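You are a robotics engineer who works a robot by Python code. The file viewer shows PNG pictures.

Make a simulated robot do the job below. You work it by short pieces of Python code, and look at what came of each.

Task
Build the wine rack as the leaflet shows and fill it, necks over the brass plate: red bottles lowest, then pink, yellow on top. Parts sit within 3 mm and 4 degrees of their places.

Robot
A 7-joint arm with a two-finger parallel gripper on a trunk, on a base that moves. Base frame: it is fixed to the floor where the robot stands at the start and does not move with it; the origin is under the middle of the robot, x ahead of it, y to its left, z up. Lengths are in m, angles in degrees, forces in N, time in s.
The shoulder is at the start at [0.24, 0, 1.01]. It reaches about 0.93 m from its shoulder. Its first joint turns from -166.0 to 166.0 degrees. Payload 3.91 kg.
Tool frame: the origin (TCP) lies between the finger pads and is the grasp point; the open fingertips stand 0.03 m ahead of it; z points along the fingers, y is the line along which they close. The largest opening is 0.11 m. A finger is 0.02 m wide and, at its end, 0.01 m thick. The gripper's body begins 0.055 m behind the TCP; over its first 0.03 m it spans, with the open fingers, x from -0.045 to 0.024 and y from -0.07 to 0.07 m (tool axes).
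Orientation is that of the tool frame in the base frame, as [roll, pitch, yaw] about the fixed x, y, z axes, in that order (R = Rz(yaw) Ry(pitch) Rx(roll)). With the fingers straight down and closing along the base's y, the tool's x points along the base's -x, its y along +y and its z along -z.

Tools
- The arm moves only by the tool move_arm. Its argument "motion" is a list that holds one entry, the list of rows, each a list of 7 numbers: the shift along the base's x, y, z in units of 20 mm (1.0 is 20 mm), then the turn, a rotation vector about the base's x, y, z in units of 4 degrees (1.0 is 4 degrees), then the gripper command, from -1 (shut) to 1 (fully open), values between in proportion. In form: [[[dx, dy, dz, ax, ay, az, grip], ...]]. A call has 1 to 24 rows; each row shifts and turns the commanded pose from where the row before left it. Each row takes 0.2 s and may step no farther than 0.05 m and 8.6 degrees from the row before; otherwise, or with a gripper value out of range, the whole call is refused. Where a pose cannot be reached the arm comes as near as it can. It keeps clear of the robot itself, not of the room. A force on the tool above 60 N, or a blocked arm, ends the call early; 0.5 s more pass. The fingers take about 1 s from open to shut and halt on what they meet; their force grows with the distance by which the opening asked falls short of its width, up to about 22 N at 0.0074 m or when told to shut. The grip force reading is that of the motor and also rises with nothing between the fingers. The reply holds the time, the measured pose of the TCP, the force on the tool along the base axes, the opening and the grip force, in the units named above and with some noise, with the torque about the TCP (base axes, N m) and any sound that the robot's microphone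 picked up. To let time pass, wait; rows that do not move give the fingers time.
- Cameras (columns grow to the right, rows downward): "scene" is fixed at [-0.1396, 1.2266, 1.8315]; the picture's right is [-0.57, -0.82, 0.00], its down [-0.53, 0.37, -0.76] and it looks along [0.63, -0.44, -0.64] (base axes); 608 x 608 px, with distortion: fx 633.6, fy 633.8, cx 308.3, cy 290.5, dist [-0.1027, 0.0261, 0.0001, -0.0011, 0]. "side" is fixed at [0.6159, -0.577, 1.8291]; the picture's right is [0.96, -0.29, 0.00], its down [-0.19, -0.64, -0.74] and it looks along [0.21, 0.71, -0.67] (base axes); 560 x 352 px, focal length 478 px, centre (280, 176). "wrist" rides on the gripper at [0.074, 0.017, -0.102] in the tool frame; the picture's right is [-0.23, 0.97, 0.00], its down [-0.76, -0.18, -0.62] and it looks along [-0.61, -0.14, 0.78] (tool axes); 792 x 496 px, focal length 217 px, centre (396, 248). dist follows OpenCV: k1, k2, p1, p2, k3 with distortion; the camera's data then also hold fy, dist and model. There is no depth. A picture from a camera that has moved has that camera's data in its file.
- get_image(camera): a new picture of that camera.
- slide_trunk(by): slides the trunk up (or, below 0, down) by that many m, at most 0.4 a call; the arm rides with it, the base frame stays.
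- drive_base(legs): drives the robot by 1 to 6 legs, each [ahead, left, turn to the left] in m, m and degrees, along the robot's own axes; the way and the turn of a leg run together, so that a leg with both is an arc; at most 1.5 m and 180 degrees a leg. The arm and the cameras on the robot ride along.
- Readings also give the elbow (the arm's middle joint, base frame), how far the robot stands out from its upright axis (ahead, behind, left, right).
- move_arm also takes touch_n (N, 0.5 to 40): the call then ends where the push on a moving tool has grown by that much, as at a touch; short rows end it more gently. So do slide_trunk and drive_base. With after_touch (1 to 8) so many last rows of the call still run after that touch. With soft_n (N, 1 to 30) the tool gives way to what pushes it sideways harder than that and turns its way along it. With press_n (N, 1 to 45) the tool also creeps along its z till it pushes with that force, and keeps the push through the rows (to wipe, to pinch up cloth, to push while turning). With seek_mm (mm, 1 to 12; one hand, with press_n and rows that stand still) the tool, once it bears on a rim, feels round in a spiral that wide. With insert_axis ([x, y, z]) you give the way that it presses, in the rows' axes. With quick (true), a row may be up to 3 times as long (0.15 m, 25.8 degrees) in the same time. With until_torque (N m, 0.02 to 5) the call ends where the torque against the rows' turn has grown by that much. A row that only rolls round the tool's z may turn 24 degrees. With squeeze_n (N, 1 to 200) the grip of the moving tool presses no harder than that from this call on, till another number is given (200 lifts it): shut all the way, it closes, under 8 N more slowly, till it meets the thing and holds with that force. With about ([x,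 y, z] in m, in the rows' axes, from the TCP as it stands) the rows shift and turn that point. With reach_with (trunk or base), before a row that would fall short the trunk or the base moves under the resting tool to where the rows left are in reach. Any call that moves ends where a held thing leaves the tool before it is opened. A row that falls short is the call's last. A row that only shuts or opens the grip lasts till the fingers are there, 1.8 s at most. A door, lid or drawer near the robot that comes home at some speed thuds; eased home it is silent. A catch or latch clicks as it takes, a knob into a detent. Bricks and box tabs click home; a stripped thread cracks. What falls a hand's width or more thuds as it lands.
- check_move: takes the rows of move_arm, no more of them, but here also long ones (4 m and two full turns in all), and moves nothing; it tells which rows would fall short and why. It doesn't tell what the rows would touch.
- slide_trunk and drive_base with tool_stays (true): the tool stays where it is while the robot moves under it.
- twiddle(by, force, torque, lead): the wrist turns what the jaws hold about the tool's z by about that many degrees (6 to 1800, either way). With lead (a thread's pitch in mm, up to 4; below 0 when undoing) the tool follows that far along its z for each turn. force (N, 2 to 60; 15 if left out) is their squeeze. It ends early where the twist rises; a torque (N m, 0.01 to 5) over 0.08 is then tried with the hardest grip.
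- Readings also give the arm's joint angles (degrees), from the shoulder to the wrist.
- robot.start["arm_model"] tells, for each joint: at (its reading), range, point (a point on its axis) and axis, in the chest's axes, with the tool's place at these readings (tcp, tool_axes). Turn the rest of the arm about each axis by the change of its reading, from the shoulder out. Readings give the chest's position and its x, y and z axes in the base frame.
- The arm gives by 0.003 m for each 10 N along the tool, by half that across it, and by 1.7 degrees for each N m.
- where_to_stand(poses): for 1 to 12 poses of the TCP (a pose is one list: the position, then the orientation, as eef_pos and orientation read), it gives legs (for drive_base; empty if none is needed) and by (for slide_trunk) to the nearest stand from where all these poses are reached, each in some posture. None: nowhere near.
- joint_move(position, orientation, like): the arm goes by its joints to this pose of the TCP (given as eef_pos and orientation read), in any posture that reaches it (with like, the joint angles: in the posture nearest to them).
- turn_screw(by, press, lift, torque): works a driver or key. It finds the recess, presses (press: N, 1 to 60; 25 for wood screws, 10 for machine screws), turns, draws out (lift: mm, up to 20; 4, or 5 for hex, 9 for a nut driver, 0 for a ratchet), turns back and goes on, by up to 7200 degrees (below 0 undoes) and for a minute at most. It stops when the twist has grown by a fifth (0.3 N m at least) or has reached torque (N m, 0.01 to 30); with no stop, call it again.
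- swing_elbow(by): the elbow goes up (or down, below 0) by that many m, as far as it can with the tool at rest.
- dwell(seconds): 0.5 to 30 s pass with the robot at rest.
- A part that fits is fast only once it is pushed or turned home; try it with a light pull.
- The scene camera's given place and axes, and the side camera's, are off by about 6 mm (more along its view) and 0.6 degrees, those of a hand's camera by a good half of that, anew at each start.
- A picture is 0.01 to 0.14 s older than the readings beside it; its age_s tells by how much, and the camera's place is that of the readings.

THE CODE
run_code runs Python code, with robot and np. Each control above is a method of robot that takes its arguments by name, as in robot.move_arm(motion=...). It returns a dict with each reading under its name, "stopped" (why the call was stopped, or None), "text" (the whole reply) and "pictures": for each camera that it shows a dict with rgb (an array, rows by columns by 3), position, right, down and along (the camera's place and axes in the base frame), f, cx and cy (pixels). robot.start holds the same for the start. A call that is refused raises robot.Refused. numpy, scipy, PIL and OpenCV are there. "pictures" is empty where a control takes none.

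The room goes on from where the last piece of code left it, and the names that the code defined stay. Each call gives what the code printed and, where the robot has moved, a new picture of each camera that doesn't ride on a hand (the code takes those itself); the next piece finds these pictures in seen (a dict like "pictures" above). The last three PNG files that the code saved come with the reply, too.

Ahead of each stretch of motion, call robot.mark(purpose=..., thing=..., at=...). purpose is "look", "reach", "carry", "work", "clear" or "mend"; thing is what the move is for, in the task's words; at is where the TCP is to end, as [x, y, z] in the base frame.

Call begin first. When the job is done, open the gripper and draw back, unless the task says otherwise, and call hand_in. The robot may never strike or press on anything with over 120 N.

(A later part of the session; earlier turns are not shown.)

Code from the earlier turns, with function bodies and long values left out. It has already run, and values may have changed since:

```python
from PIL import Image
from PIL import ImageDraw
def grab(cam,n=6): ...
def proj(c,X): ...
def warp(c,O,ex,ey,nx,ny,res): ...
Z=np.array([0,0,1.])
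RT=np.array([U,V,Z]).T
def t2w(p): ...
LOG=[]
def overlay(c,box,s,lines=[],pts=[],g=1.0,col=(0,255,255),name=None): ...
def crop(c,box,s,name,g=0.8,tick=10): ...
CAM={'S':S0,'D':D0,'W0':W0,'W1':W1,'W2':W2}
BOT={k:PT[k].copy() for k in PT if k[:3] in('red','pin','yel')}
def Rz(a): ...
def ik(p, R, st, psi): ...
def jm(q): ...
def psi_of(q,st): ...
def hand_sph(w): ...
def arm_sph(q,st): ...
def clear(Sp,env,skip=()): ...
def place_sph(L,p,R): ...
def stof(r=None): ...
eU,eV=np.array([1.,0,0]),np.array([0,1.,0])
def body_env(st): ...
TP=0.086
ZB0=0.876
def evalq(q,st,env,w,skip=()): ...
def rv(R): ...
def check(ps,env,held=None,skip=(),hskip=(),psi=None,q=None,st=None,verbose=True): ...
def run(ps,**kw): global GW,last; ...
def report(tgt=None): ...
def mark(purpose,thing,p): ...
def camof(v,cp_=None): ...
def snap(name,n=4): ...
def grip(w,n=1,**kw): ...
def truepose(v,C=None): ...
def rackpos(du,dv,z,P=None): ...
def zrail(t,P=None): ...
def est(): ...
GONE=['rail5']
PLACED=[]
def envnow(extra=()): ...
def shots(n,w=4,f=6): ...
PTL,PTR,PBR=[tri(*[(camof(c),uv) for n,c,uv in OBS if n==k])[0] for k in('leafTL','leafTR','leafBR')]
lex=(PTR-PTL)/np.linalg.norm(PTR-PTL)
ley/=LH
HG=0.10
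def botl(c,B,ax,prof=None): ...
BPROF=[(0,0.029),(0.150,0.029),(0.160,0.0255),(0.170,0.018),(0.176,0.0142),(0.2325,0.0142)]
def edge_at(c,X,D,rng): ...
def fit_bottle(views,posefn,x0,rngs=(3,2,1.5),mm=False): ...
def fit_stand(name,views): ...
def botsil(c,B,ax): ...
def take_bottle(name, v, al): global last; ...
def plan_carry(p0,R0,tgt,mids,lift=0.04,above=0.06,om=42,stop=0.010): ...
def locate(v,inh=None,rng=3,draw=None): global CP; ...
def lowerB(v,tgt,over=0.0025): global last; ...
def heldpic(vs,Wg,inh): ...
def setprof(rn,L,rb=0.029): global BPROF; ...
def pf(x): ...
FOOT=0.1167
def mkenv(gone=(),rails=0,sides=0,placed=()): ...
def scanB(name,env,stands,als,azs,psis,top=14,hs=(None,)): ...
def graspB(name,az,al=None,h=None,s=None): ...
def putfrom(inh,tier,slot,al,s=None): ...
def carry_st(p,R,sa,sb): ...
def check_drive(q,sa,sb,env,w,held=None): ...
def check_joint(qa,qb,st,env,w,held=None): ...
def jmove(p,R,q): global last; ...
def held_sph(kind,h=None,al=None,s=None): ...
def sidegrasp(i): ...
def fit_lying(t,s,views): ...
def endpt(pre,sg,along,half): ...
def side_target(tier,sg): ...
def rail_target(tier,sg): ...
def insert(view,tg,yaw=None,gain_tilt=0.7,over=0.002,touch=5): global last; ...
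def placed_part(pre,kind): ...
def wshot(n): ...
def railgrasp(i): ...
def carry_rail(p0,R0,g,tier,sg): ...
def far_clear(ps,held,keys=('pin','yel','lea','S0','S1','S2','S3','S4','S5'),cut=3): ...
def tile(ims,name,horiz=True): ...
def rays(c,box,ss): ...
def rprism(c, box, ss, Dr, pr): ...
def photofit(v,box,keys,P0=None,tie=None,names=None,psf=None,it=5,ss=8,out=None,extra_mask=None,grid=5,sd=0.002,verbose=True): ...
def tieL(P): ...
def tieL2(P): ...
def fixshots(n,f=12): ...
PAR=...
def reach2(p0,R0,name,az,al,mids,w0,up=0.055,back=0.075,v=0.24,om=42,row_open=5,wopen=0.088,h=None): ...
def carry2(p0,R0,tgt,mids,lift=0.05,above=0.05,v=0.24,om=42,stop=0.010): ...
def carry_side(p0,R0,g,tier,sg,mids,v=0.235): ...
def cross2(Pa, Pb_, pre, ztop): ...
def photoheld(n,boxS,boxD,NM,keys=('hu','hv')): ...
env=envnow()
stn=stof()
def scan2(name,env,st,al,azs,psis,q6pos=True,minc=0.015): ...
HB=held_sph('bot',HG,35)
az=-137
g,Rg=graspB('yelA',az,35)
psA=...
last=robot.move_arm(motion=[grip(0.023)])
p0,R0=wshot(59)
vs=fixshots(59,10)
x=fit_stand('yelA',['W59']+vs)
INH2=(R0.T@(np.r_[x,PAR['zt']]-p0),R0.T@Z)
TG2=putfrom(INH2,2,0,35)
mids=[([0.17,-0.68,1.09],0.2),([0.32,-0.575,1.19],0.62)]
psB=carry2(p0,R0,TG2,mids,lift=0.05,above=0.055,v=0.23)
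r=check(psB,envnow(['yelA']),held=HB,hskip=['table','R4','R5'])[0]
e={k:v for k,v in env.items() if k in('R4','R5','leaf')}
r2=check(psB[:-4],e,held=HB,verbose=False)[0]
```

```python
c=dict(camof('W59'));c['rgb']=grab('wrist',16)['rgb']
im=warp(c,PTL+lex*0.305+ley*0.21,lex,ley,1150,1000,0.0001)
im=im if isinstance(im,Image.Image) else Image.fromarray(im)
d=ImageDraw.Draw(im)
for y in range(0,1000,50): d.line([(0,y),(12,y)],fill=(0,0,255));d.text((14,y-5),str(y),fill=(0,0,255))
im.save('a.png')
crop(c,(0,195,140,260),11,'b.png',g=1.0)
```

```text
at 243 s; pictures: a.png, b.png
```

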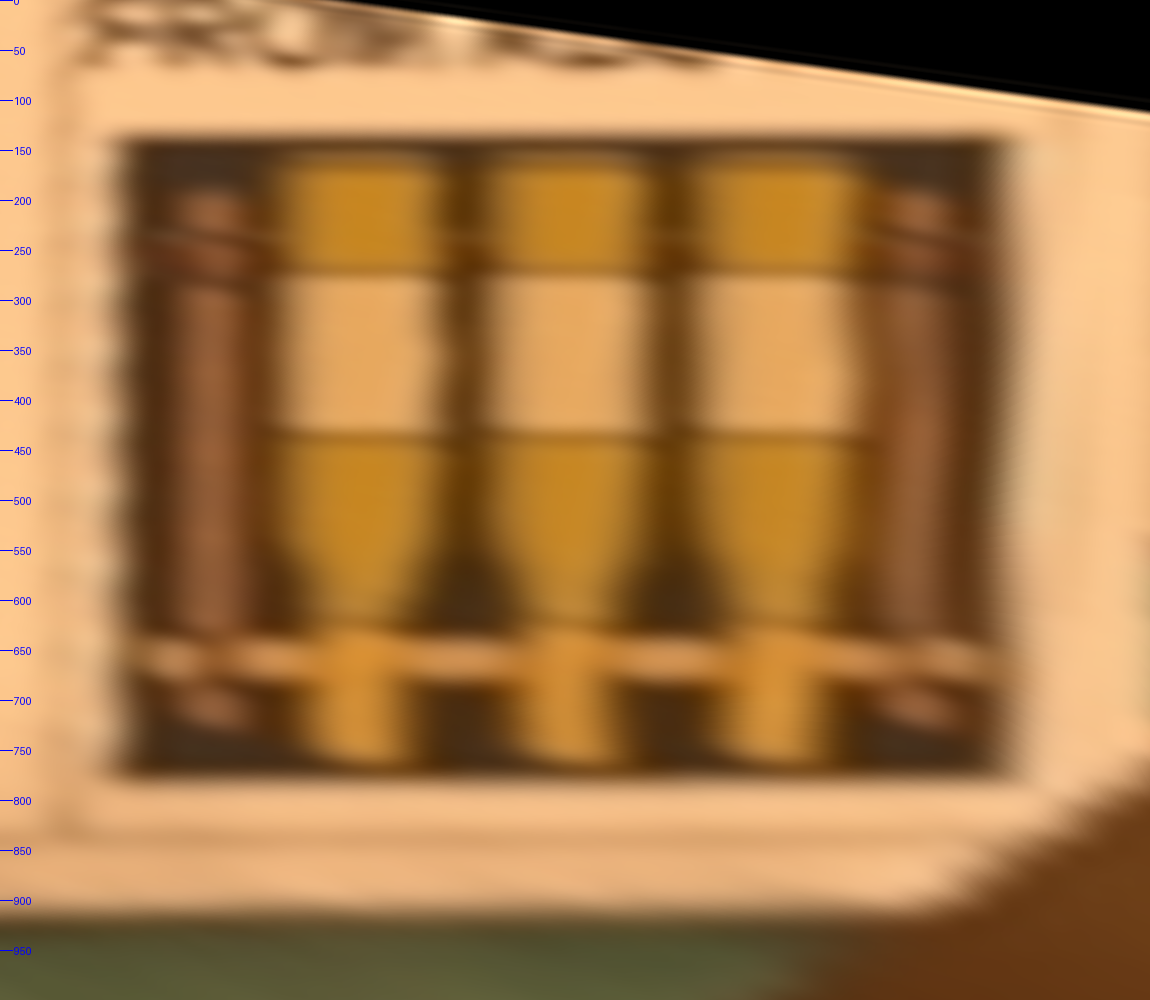

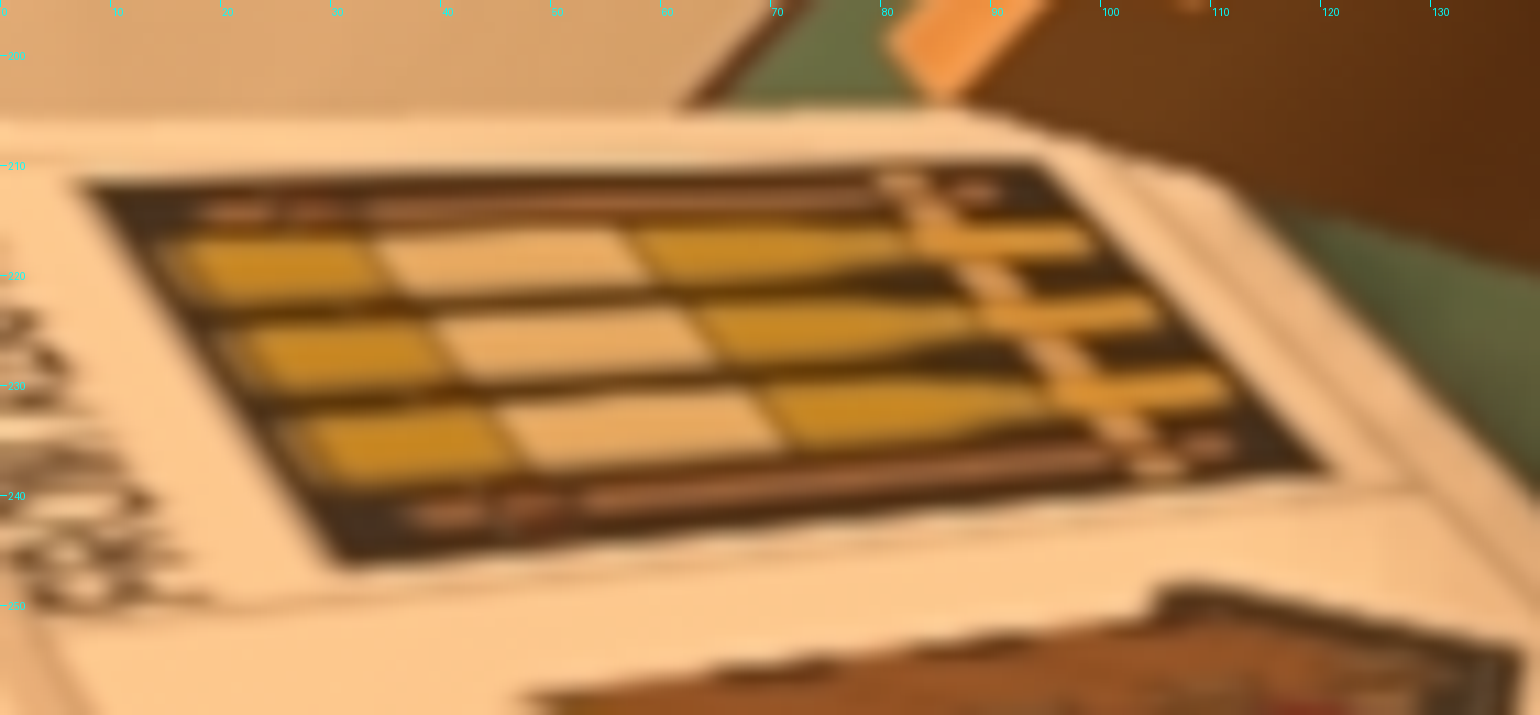

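```python
BOT['yelA'][:2]=x;BOT['yelC'][:2]=[0.5622,-0.8369];BOT['yelB'][:2]=[0.0681,-1.2352]
mark('reach','yellow bottle',p0)
p0,R0,INH=take_bottle('yelA','W59',35);print(INH)
snap('Wg');Wg=CAM['Wg']
GONE.append('yelA');TG=putfrom(INH,2,0,35)
psB=carry2(p0,R0,TG,mids,lift=0.05,above=0.055,v=0.23)
assert last['gripper_width']>0.05
mark('carry','yellow bottle',TG[0])
run(psB)
vs=shots(60);p,R=locate('W60',INH);print(p-TG[0],np.degrees(rv(R@TG[1].T)));heldpic(vs,Wg,INH)
```

```text
t 244.7 at [ 0.1086 -0.7208  0.9065] F [-0.9  1.5  0.2] T [-0.03 -0.03 -0.02] w 0.0577 g 21.5 stop None
    q [-48.4, 67.5, 109.4, 139.9, 67.4, 75.7, 72.8] psi 106 shz 1.1564 []
(array([-0.0817, -0.    ,  0.0693]), array([ 0.8182, -0.0025, -0.575 ]))
t 249.1 at [ 0.476  -0.5138  1.0682] err mm [ 2.4 -0.2 -2.1] deg [-0.09  0.11  0.06] F [-0.8 -0.2 -6.9] T [-0.01  0.1   0.02] w 0.0577 g 22.1 stop None
    q [-44.9, 93.6, 79.3, 119.4, 108.7, 74.9, 128.1] psi 92 shz 1.1553 []
W60 615 0.22; 
W60_0 -0.15(0.04), W60_1 0.61(0.12), W60_2 -0.35(0.05), W60_3 -0.04(0.02), W60_4 -0.06(0.03), W60_5 -0.12(0.02)
[0.0023 0.0001 0.0077] [-0.1288  0.053  -0.0665]
at 249 s; pictures: scene, side, a.png
```

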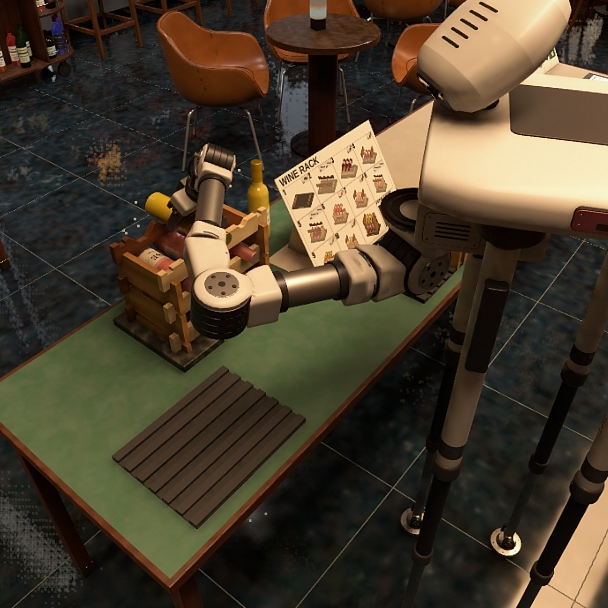

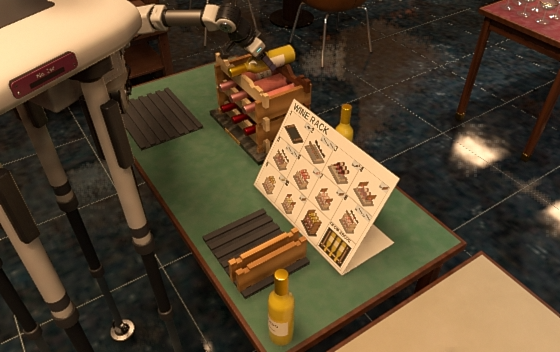

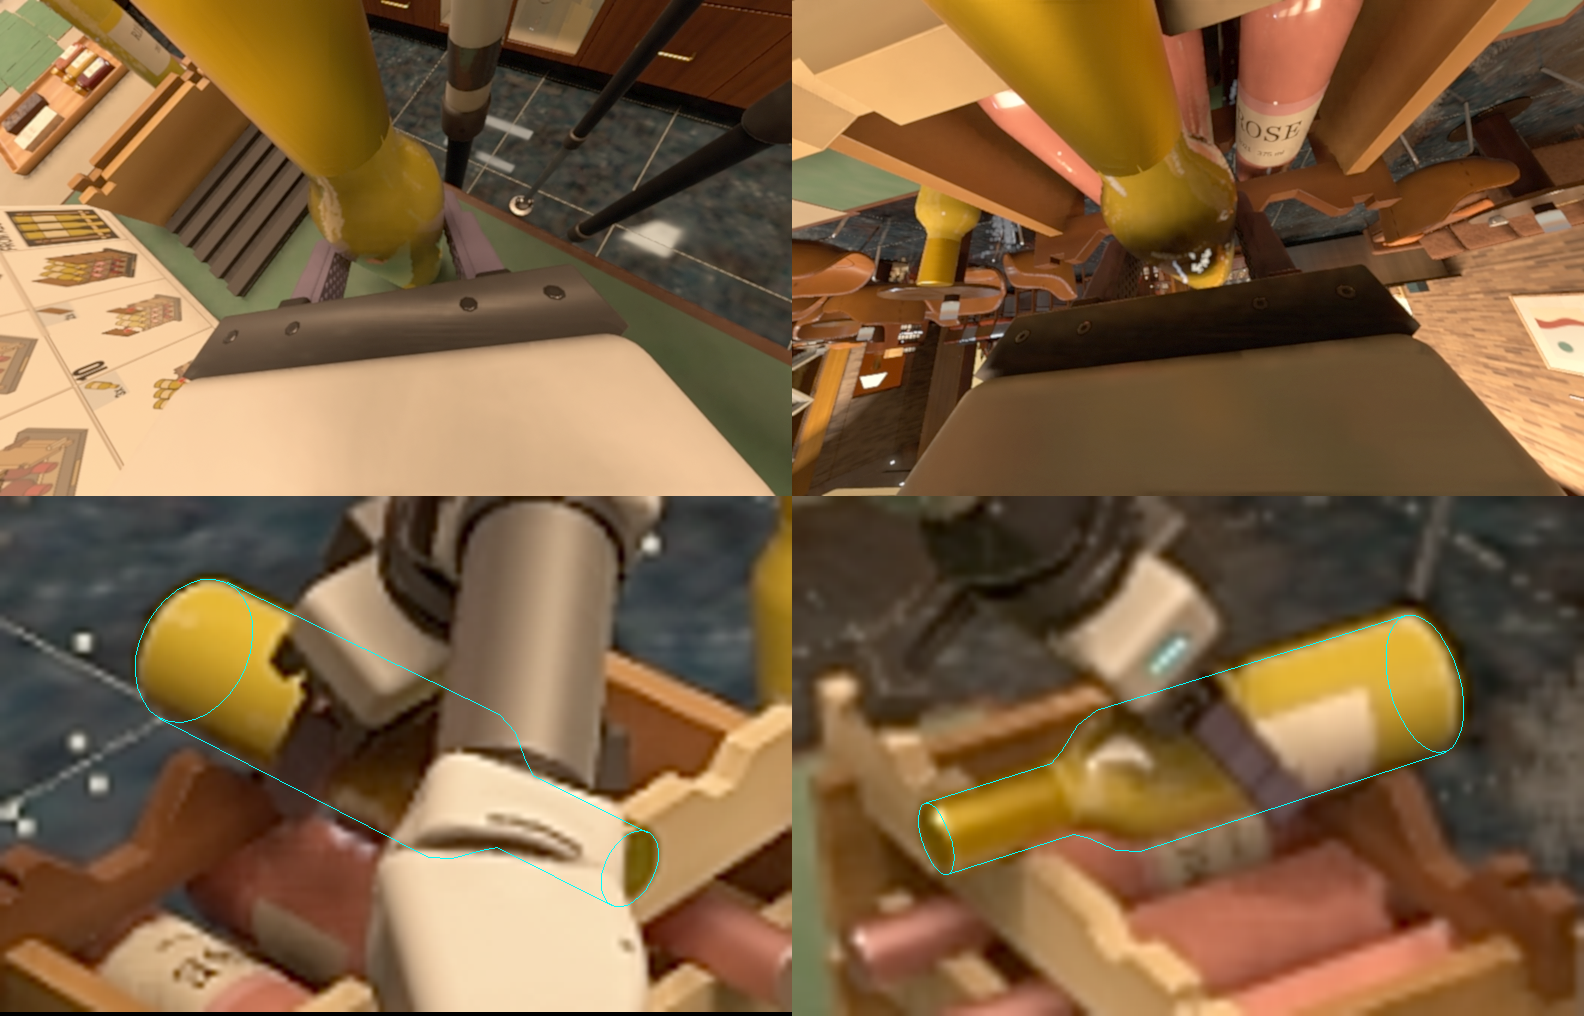

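```python
mark('carry','yellow bottle',TG[0])
lowerB('W60',TG)
vs=shots(61);p0,R0=locate('W61',INH);print(p0-TG[0],np.degrees(rv(R0@TG[1].T)))
PLACED.append((2,0));env=envnow();stn=stof()
for az in(-140,-130,-120):
  for mids in([([0.35,-0.62,1.17],0.2),([0.22,-0.82,1.15],0.55),([0.14,-1.04,1.06],0.88)],[([0.33,-0.62,1.15],0.15),([0.18,-0.83,1.11],0.5),([0.12,-1.05,1.04],0.88)]):
    g,Rg=graspB('yelB',az,35)
    psA=reach2(p0,R0,'yelB',az,35,mids,0.07,up=0.05,back=0.07,v=0.247)
    print(az,g);r,qs=check(psA,env,skip=['B20'])
  INH2=(Rg.T@(np.r_[BOT['yelB'][:2],PAR['zt']]-g),Rg.T@Z);TG2=putfrom(INH2,2,1,35)
  psB=carry2(g,Rg,TG2,[([0.10,-1.17,1.03],0.05),([0.16,-0.92,1.11],0.3),([0.26,-0.68,1.185],0.58),([0.40,-0.48,1.17],0.86)],lift=0.035,above=0.045,v=0.248,om=42.5)
  r=check(psB,envnow(['yelB']),held=HB,hskip=['table','R4','R5','B20'],q=qs[-1])
```

```text
shift [-2.2538 -0.0918 -7.7221] turn [ 0.1288 -0.053   0.0665]
t 250.2 at [ 0.4739 -0.5138  1.061 ] err mm [ 0.3 -0.2  0.8] deg [-0.1  -0.   -0.28] F [ 0.1 -1.1 -0.9] T [ 0.    0.04 -0.14] w 0.0577 g 21.8 stop None
    q [-45.4, 93.0, 80.2, 120.2, 109.6, 74.3, 127.9] psi 92 shz 1.1555 []
W61 612 0.19; 
W61_0 -1.03(0.03), W61_1 0.18(0.12), W61_2 -0.88(0.04), W61_3 -0.08(0.02), W61_4 -0.10(0.03), W61_5 -0.06(0.02)
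[-0.0007 -0.0002  0.0001] [-0.1792 -0.1002 -0.3392]
-140 [ 0.0756 -1.2289  0.9076]
25 rows {'arm': (0.0415, 'R5', 19.5), 'hand': (0.0149, 'yelB', 25.0), 'fing': (0.0145, 'yelB', 23.5), 'self': (0.1463, 'torso', 11.5), 'joint': (11.9, 2.0, 10.5), 'ok': True, 'step': np.float64(8.4)} end [49. 79. 96. 79. 54. 43. 60.] psi 92
-140 [ 0.0756 -1.2289  0.9076]
25 rows {'arm': (0.038, 'R5', 19.5), 'hand': (0.0149, 'yelB', 25.0), 'fing': (0.0145, 'yelB', 23.5), 'self': (0.1151, 'torso', 12.0), 'joint': (13.4, 4.0, 9.0), 'ok': True, 'step': np.float64(8.9)} end [49. 78. 95. 79. 56. 44. 59.] psi 94
26 rows {'arm': (0.063, 'R5', 5.0), 'hand': (0.0329, 'B20', 26.0), 'fing': (0.0312, 'B20', 26.0), 'self': (0.1314, 'torso', 12.5), 'joint': (15.0, 6.0, 17.5), 'held': (0.0356, 'S2', 26.0), 'heldself': (0.102, '', 20.0), 'ok': True, 'step': np.float64(9.2)} end [-52.  86.  75. 115. 108.  77. 142.] psi 101
-130 [ 0.0744 -1.2277  0.9076]
25 rows {'arm': (0.0446, 'R5', 20.5), 'hand': (0.0149, 'yelB', 25.0), 'fing': (0.0145, 'yelB', 23.5), 'self': (0.1439, 'torso', 11.5), 'joint': (11.4, 2.0, 11.0), 'ok': True, 'step': np.float64(8.9)} end [ 47.  83. 102.  86.  61.  30.  44.] psi 86
-130 [ 0.0744 -1.2277  0.9076]
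25 rows {'arm': (0.0345, 'R5', 20.5), 'hand': (0.0149, 'yelB', 25.0), 'fing': (0.0145, 'yelB', 23.5), 'self': (0.1136, 'torso', 12.0), 'joint': (12.6, 4.0, 9.5), 'ok': True, 'step': np.float64(9.4)} end [46. 79. 97. 86. 68. 33. 41.] psi 92
26 rows {'arm': (0.0614, 'R5', 4.5), 'hand': (0.0329, 'B20', 26.0), 'fing': (0.0312, 'B20', 26.0), 'self': (0.1286, 'torso', 12.5), 'joint': (14.1, 6.0, 17.5), 'held': (0.0356, 'S2', 26.0), 'heldself': (0.1, '', 20.5), 'ok': True, 'step': np.float64(9.9)} end [-51.  84.  73. 115. 109.  80. 143.] psi 104
-120 [ 0.073  -1.2267  0.9076]
25 rows {'arm': (0.0635, 'R5', 21.0), 'hand': (0.0149, 'yelB', 25.0), 'fing': (0.0145, 'yelB', 23.5), 'self': (0.1415, 'torso', 11.5), 'joint': (10.7, 2.0, 12.0), 'ok': True, 'step': np.float64(9.4)} end [ 48.  90. 109.  93.  76.  16.  17.] psi 76
-120 [ 0.073  -1.2267  0.9076]
24 rows {'arm': (0.046, 'R5', 20.0), 'hand': (0.0149, 'yelB', 24.0), 'fing': (0.0145, 'yelB', 22.5), 'self': (0.1137, 'torso', 11.5), 'joint': (11.2, 4.0, 11.0), 'ok': True, 'step': np.float64(10.5)} end [ 46.  85. 105.  93.  84.  21.  14.] psi 83
26 rows {'arm': (0.0665, 'R5', 4.5), 'hand': (0.0329, 'B20', 26.0), 'fing': (0.0312, 'B20', 26.0), 'self': (0.1259, 'torso', 12.5), 'joint': (12.2, 6.0, 18.0), 'held': (0.0356, 'S2', 26.0), 'heldself': (0.098, '', 20.5), 'ok': True, 'step': np.float64(10.7)} end [-51.  82.  72. 115. 110.  81. 144.] psi 106
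at 250 s; pictures: scene, side
```

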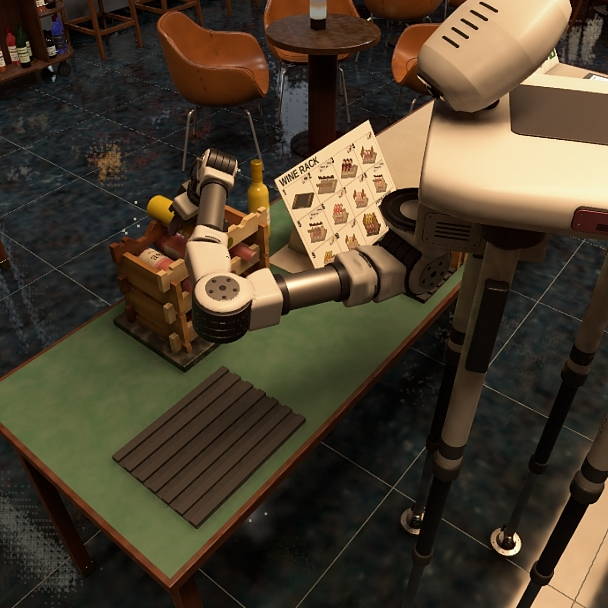

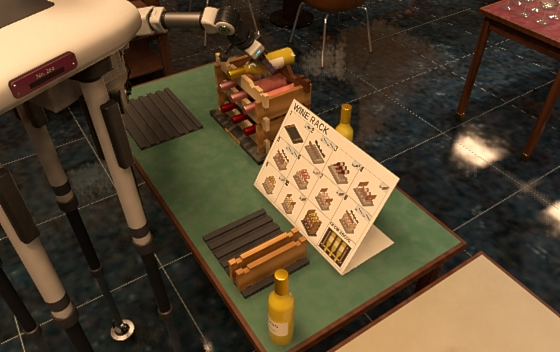

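```python
for az in(-130,-122):
  for mids in([([0.35,-0.62,1.17],0.2),([0.21,-0.83,1.16],0.55),([0.115,-1.08,1.10],0.88)],[([0.35,-0.62,1.17],0.2),([0.22,-0.82,1.15],0.55),([0.14,-1.04,1.06],0.88)]):
    psA=reach2(p0,R0,'yelB',az,35,mids,0.07,up=0.045,back=0.062,v=0.248)
    print('==',az);r,qs=check(psA,env,skip=['B20']);print([round(psi_of(q,stn)) for q in qs[::4]])
    for psi in(85,95,105): print(psi,check(psA,env,skip=['B20'],psi=psi,verbose=False)[0]['arm'])
print(LOG[-12:])
```

```text
== -130
25 rows {'arm': (0.0532, 'R5', 21.0), 'hand': (0.0149, 'yelB', 25.0), 'fing': (0.0145, 'yelB', 23.5), 'self': (0.1361, 'torso', 11.5), 'joint': (9.9, 2.0, 12.0), 'ok': True, 'step': np.float64(9.1)} end [ 47.  84. 102.  86.  59.  29.  45.] psi 85
[92, 92, 92, 88, 84, 80, 76, 76, 76, 77, 81, 85, 85]
85 (0.0498, 'R5', 21.0)
95 (0.0335, 'R5', 20.5)
105 (0.0234, 'S3', 19.5)
== -130
24 rows {'arm': (0.0475, 'R5', 20.0), 'hand': (0.0149, 'yelB', 24.0), 'fing': (0.0145, 'yelB', 22.5), 'self': (0.1435, 'torso', 11.0), 'joint': (11.4, 2.0, 10.5), 'ok': True, 'step': np.float64(9.1)} end [ 47.  83. 102.  86.  61.  30.  44.] psi 86
[92, 92, 91, 87, 83, 79, 78, 78, 79, 80, 84, 86, 86]
85 (0.0452, 'R5', 19.5)
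95 (0.0286, 'R5', 19.0)
105 (0.006, 'B20', 14.5)
== -122
25 rows {'arm': (0.0672, 'R5', 21.0), 'hand': (0.0149, 'yelB', 25.0), 'fing': (0.0145, 'yelB', 23.5), 'self': (0.1343, 'torso', 11.5), 'joint': (9.2, 2.0, 13.0), 'ok': True, 'step': np.float64(9.6)} end [ 47.  89. 109.  92.  70.  18.  25.] psi 77
[92, 92, 92, 88, 84, 80, 76, 74, 74, 74, 74, 77, 77]
85 (0.046, 'R5', 21.0)
95 (0.0301, 'R5', 20.5)
105 (0.019, 'S3', 20.0)
== -122
24 rows {'arm': (0.0583, 'R5', 20.0), 'hand': (0.0149, 'yelB', 24.0), 'fing': (0.0145, 'yelB', 22.5), 'self': (0.1415, 'torso', 11.0), 'joint': (11.5, 2.0, 11.5), 'ok': True, 'step': np.float64(9.7)} end [ 47.  88. 107.  92.  72.  19.  24.] psi 79
[92, 92, 92, 88, 84, 80, 77, 77, 77, 77, 78, 79, 79]
85 (0.0431, 'R5', 20.0)
95 (0.0265, 'R5', 19.5)
105 (0.0017, 'B20', 15.0)
[[-28.2, 111.6, 80.9, 87.6, 56.1, 81.3, 98.4], [-33.7, 105.0, 100.4, 122.5, 117.9, 60.0, 104.3], [31.7, 97.4, 105.8, 117.1, 90.9, 72.7, 57.3], [-41.5, 96.0, 84.2, 89.1, 84.2, 96.2, 157.3], [36.3, 96.5, 105.1, 110.6, 88.6, 73.3, 59.4], [-17.3, 98.7, 85.2, 96.9, 80.3, 94.0, 125.0], [-89.4, 84.9, 105.0, 118.3, 101.8, 79.5, 84.4], [-21.3, 102.6, 90.5, 77.4, 77.6, 92.0, 59.2], [-108.3, 85.8, 106.8, 127.8, 103.8, 79.7, 93.7], [-43.1, 106.9, 85.6, 113.4, 73.0, 87.0, 44.4], [-48.4, 67.5, 109.3, 139.9, 67.2, 75.7, 72.8], [-44.9, 93.6, 79.3, 119.4, 108.7, 74.9, 128.1]]
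at 250 s; pictures: none, as the robot has not moved
```

```python
az=-128;g,Rg=graspB('yelB',az,35)
mids=[([0.35,-0.62,1.155],0.2),([0.21,-0.83,1.15],0.54),([0.118,-1.085,1.085],0.88)]
psA=reach2(p0,R0,'yelB',az,35,mids,0.07,up=0.042,back=0.06,v=0.249,om=42.5)
r,qs=check(psA,env,skip=['B20']);r2=check(psA,env,skip=['B20'],psi=97,verbose=False)[0];print(r2['arm'])
print([evalq(q,stn,{k:v for k,v in env.items() if k!='yelB'},0.088)[1:3] for q in qs[6::5]])
assert r['ok'] and r['arm'][0]>0.04 and r2['arm'][0]>0.02 and len(psA)<=25 and r['fing'][0]>0.012
mark('clear','yellow bottle',p0)
last=robot.move_arm(motion=[grip(0.07)]);report()
mark('reach','yellow bottle',g)
run(psA)
p0,R0=wshot(62);vs=fixshots(62,8)
x=fit_stand('yelB',['W62']+vs);fit_lying(2,0,vs)
print(p0-g,np.degrees(rv(R0@Rg.T)))
overlay(camof('W62'),(0,0,792,496),1.6,botl(camof('W62'),t2w([x[0],x[1],PAR['zt']]),Z),g=0.7,name='a.png')
```

```text
24 rows {'arm': (0.0578, 'R5', 20.5), 'hand': (0.0149, 'yelB', 24.0), 'fing': (0.0145, 'yelB', 22.5), 'self': (0.1345, 'torso', 11.0), 'joint': (9.6, 2.0, 11.5), 'ok': True, 'step': np.float64(9.1)} end [ 47.  86. 105.  88.  59.  25.  42.] psi 82
(0.0301, 'R5', 19.5)
[((0.0734, 'B20'), (0.0195, 'B20')), ((0.1212, 'R5'), (0.0587, 'B20')), ((0.1411, 'R5'), (0.1064, 'R5')), ((0.186, 'R5'), (0.178, 'leaf')), ((0.2123, 'leaf'), (0.212, 'leaf')), ((0.2231, 'leaf'), (0.1888, 'side4')), ((0.1663, 'side4'), (0.1321, 'side5')), ((0.0765, 'side5'), (0.0858, 'side5')), ((0.0647, 'side5'), (0.0829, 'side5'))]
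t 251.4 at [ 0.4738 -0.514   1.0612] F [ 0.2 -0.8 -0.3] T [0.   0.   0.01] w 0.0698 g 0.0 stop None
    q [-45.4, 93.0, 80.2, 120.3, 109.7, 74.2, 127.9] psi 92 shz 1.1555 []
t 256.6 at [ 0.074  -1.2286  0.9049] err mm [-0.2 -1.2 -2.6] deg [ 0.27  0.52 -0.51] F [ 0.1 -0.3 -0.2] T [-0.03 -0.    0.  ] w 0.0877 g 0.1 stop None
    q [46.7, 78.6, 97.0, 86.2, 70.1, 32.9, 37.7] psi 93 shz 1.1538 []

W62_0 0.00(0.80), W62_1 0.00(0.80), W62_2 0.00(0.80), W62_3 0.00(0.04), W62_4 0.00(0.04), W62_5 0.00(0.04)
yelB [ 0.0692 -1.235 ] moved [1.1 0.2] sd [0.11 0.13] [('W62', 47), ('D62', 61)]
lying 2 0 du, foot dv dz, top dv dz (mm) [-2.5  0.  -0.4  0.4 -0. ] sd [0.4 0.2 0.2 0.2 0.2] [('S62', 93), ('D62', 67)]
[-0.0002 -0.0012 -0.0026] [ 0.271   0.5168 -0.5095]
at 257 s; pictures: scene, side, a.png
```

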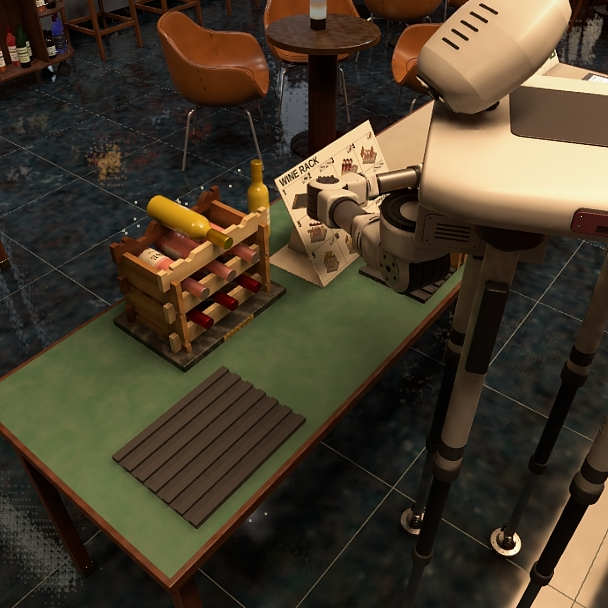

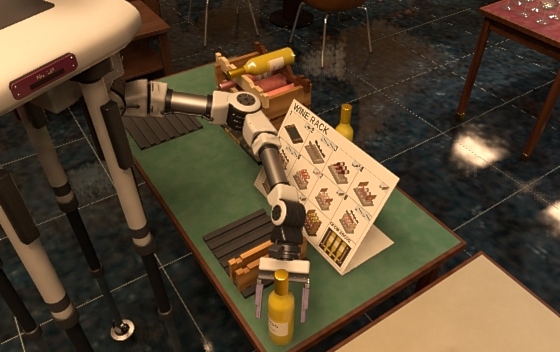

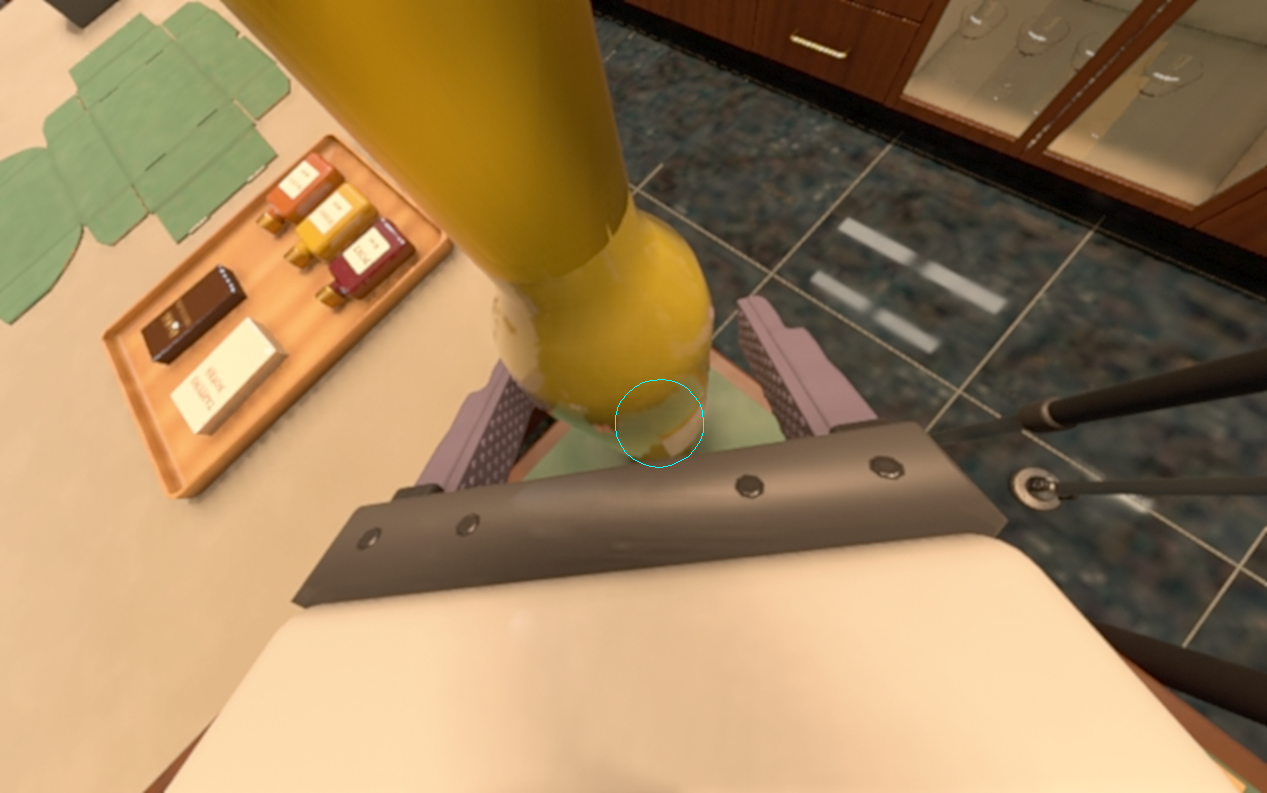

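```python
print(BPROF)
CAM['S62']=grab('scene',16);CAM['D62']=grab('side',16)
def botpic(t,s,vs,name,du=0.):
    B=t2w(rackpos(FOOT+du,0.08*s,ZB0+0.0005+TP*t));a=-RT@Rz(np.radians(PAR['ryaw']))@eU;ims=[]
    for v in vs:
        c=camof(v);L=[]
        for h in(0.01,0.225):
            x,y=proj(c,B+a*h)[0].astype(int);w,sc=(44,16) if v[0]=='S' else (32,22)
            L.append(overlay(c,(x-w//2,y-w//2,x+w//2,y+w//2),sc,botl(c,B,a),g=0.7))
        tile(L,'t.png');ims.append(Image.open('t.png').copy())
    tile(ims,name,False)
botpic(2,0,['S62','D62'],'a.png')
```

```text
[(0, 0.029), (0.15, 0.029), (0.16, 0.0255), (0.17, 0.018), (0.176, 0.0144), (0.2335, 0.0144)]
at 257 s; pictures: t.png, a.png
```

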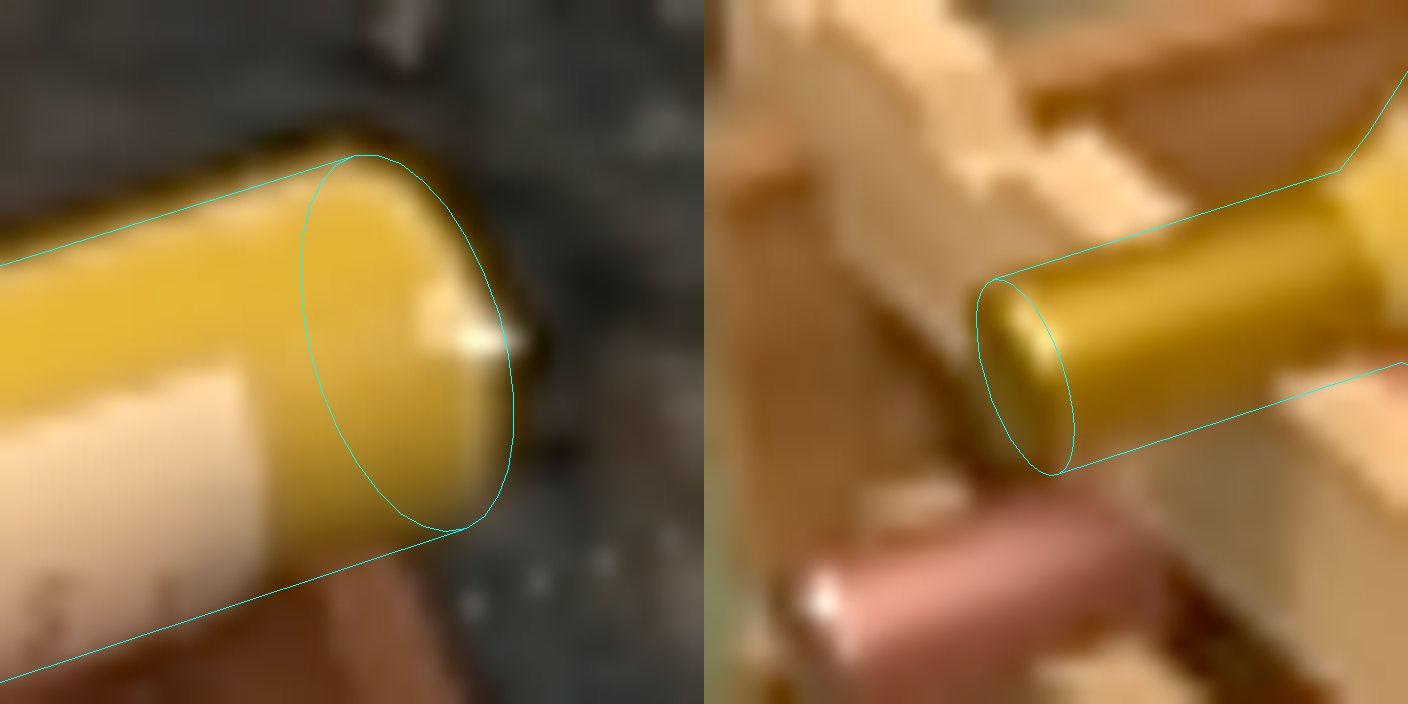

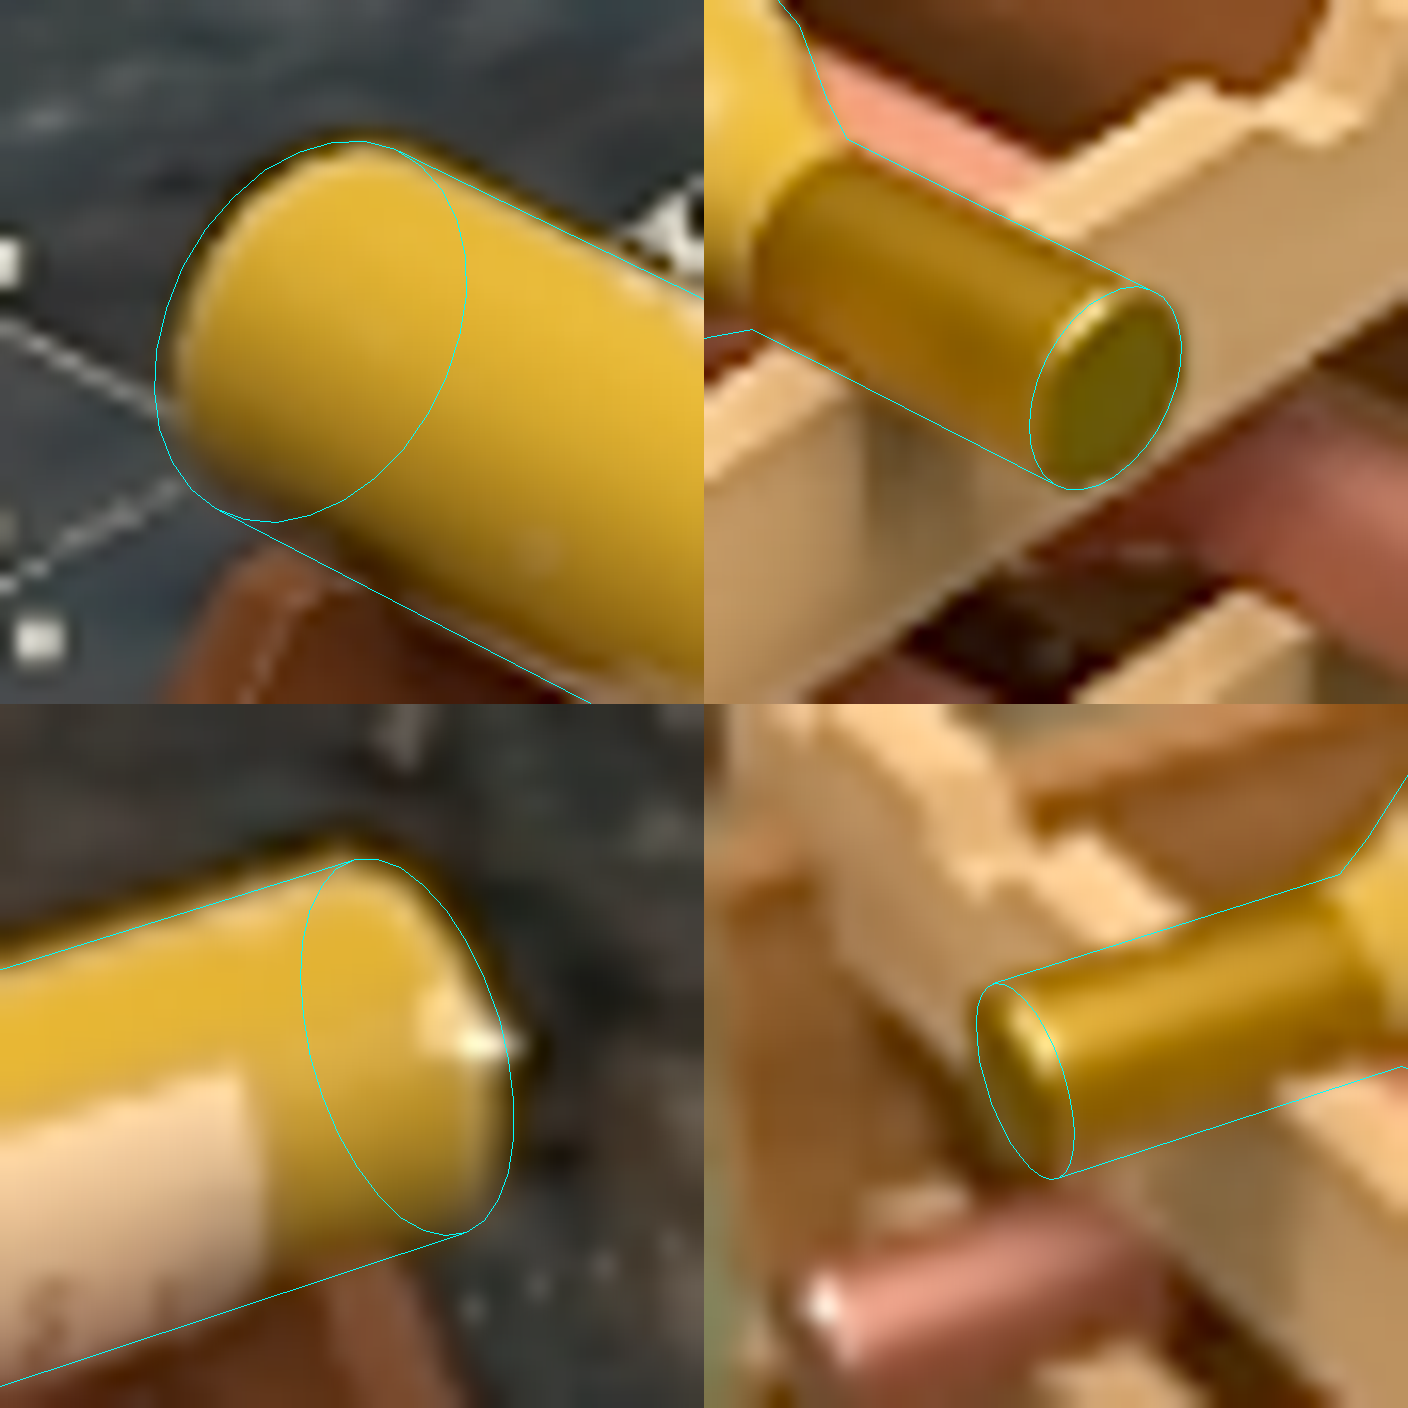

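```python
BOT['yelB'][:2]=x;stn=stof();e2=envnow(['yelB'])
INH2=(R0.T@(np.r_[x,PAR['zt']]-p0),R0.T@Z);TG2=putfrom(INH2,2,1,35)
for mids in([([0.10,-1.16,1.04],0.06),([0.17,-0.92,1.13],0.33),([0.275,-0.68,1.185],0.6),([0.41,-0.475,1.165],0.87)],[([0.105,-1.15,1.05],0.08),([0.19,-0.90,1.14],0.36),([0.30,-0.66,1.18],0.63),([0.43,-0.465,1.15],0.9)]):
    psB=carry2(p0,R0,TG2,mids,lift=0.025,above=0.04,v=0.249,om=42.8)
    r=check(psB,e2,held=HB,hskip=['table','R4','R5','B20'])[0]
    for psi in(85,95,105): print(psi,check(psB,e2,psi=psi,verbose=False)[0]['arm'])
    e={k:v for k,v in e2.items() if k in('R4','R5','leaf','B20','side5','side4')};r2=check(psB[:-3],e,held=HB,verbose=False)[0];print(r2['held'],r2['hand'])
    print([clear(place_sph(HB,a[0],a[1]),e) for a in psB[2:]])
```

```text
26 rows {'arm': (0.0615, 'R5', 3.5), 'hand': (0.0311, 'B20', 26.0), 'fing': (0.0307, 'B20', 26.0), 'self': (0.137, 'torso', 12.5), 'joint': (15.6, 6.0, 18.0), 'held': (0.0336, 'S2', 26.0), 'heldself': (0.102, '', 21.0), 'ok': True, 'step': np.float64(9.5)} end [-51.  86.  75. 115. 109.  78. 142.] psi 102
85 (0.0649, 'R5', 4.5)
95 (0.0447, 'R5', 5.0)
105 (0.023, 'B20', 9.5)
(0.0245, 'B20', 19.5) (0.0652, 'side5', 0.0)
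[(0.114, 'side5'), (0.0932, 'side5'), (0.0734, 'side5'), (0.0669, 'side5'), (0.0722, 'side5'), (0.0861, 'side5'), (0.1031, 'side4'), (0.1321, 'side4'), (0.1564, 'leaf'), (0.1441, 'leaf'), (0.1293, 'leaf'), (0.1148, 'leaf'), (0.0949, 'R5'), (0.0722, 'R5'), (0.0576, 'R5'), (0.0517, 'R5'), (0.0461, 'B20'), (0.0277, 'B20'), (0.026, 'B20'), (0.0339, 'B20'), (0.0318, 'B20'), (0.0287, 'B20'), (0.0185, 'R4'), (0.0088, 'R4'), (0.0051, 'R4')]
26 rows {'arm': (0.0618, 'R5', 3.5), 'hand': (0.0311, 'B20', 26.0), 'fing': (0.0307, 'B20', 26.0), 'self': (0.1485, 'torso', 13.0), 'joint': (15.2, 2.0, 11.5), 'held': (0.0336, 'S2', 26.0), 'heldself': (0.104, '', 21.0), 'ok': True, 'step': np.float64(9.2)} end [-51.  86.  75. 115. 109.  78. 142.] psi 102
85 (0.0659, 'R5', 4.5)
95 (0.0462, 'R5', 5.0)
105 (0.0257, 'B20', 10.0)
(0.0154, 'B20', 20.0) (0.0652, 'side5', 0.0)
[(0.1139, 'side5'), (0.0926, 'side5'), (0.0718, 'side5'), (0.069, 'side5'), (0.0764, 'side5'), (0.0885, 'side5'), (0.104, 'side4'), (0.1291, 'side4'), (0.1498, 'leaf'), (0.1384, 'leaf'), (0.1233, 'leaf'), (0.1068, 'leaf'), (0.0908, 'leaf'), (0.0641, 'R5'), (0.0478, 'R5'), (0.0478, 'R5'), (0.0481, 'B20'), (0.0236, 'B20'), (0.0154, 'B20'), (0.0251, 'B20'), (0.0301, 'B20'), (0.0288, 'B20'), (0.0183, 'R4'), (0.0087, 'R4'), (0.0051, 'R4')]
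at 257 s; pictures: none, as the robot has not moved
```

```python
def run2(ps):
    k=len(ps)-25
    if k>0:
        k=max(k,3);run(ps[:k+1])
        if last['stopped']: return
        return run(ps[k:])
    return run(ps)
mids=[([0.10,-1.16,1.045],0.06),([0.17,-0.92,1.135],0.33),([0.27,-0.68,1.195],0.6),([0.40,-0.475,1.178],0.88)]
psB=carry2(p0,R0,TG2,mids,lift=0.04,above=0.048,v=0.247,om=42.5)
r=check(psB,e2,held=HB,hskip=['table','R4','R5','B20'])[0];r2=check(psB[:-5],e,held=HB,verbose=False)[0];print(r2['held'],r2['hand'])
assert r['ok'] and r['arm'][0]>0.04 and r2['held'][0]>0.028
mark('reach','yellow bottle',p0)
p0,R0,INH=take_bottle('yelB','W62',35);print(INH)
snap('Wg');Wg=CAM['Wg']
GONE.append('yelB');TG=putfrom(INH,2,1,35)
psB=carry2(p0,R0,TG,mids,lift=0.04,above=0.048,v=0.247,om=42.5)
assert last['gripper_width']>0.05
mark('carry','yellow bottle',TG[0])
run2(psB)
vs=shots(63);p,R=locate('W63',INH);print(p-TG[0],np.degrees(rv(R@TG[1].T)));heldpic(vs,Wg,INH)
```

```text
27 rows {'arm': (0.0608, 'R5', 4.5), 'hand': (0.0311, 'B20', 27.0), 'fing': (0.0307, 'B20', 27.0), 'self': (0.1346, 'torso', 13.0), 'joint': (12.8, 6.0, 18.0), 'held': (0.0336, 'S2', 27.0), 'heldself': (0.099, '', 21.0), 'ok': True, 'step': np.float64(10.0)} end [-51.  84.  74. 115. 110.  80. 142.] psi 104
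(0.0378, 'B20', 20.0) (0.0652, 'side5', 0.0)
t 257.9 at [ 0.0744 -1.2271  0.9061] F [ 0.1 -1.  -0.2] T [ 0.01  0.02 -0.01] w 0.0579 g 21.4 stop None
    q [46.7, 78.7, 97.0, 86.2, 70.2, 32.9, 37.6] psi 93 shz 1.1538 []
(array([-0.0809, -0.    ,  0.0662]), array([ 0.8202,  0.01  , -0.572 ]))
t 259.0 at [ 0.0807 -1.2121  0.9686] err mm [ 0.2 -0.5 -0. ] deg [ 0.   -0.12  0.22] F [ 0.1  0.1 -6.3] T [ 0.01 -0.02  0.02] w 0.0579 g 22.1 stop None
    q [43.5, 85.6, 94.7, 92.2, 69.3, 35.8, 32.1] psi 90 shz 1.1537 []
t 264.2 at [ 0.4762 -0.434   1.0677] err mm [ 0.4  0.9 -0.7] deg [-0.32  0.25 -0.14] F [-0.  -0.4 -6.9] T [-0.01  0.1   0.02] w 0.0579 g 22.2 stop None
    q [-51.5, 86.6, 75.5, 115.0, 108.1, 76.9, 141.5] psi 101 shz 1.1568 []
W63 207 0.13; 
W63_0 -0.17(0.05), W63_1 0.57(0.11), W63_2 -0.04(0.06), W63_3 -0.00(0.03), W63_4 -0.01(0.04), W63_5 -0.04(0.02)
[0.0002 0.0014 0.0092] [-0.3197  0.2348 -0.1764]
at 264 s; pictures: scene, side, a.png
```

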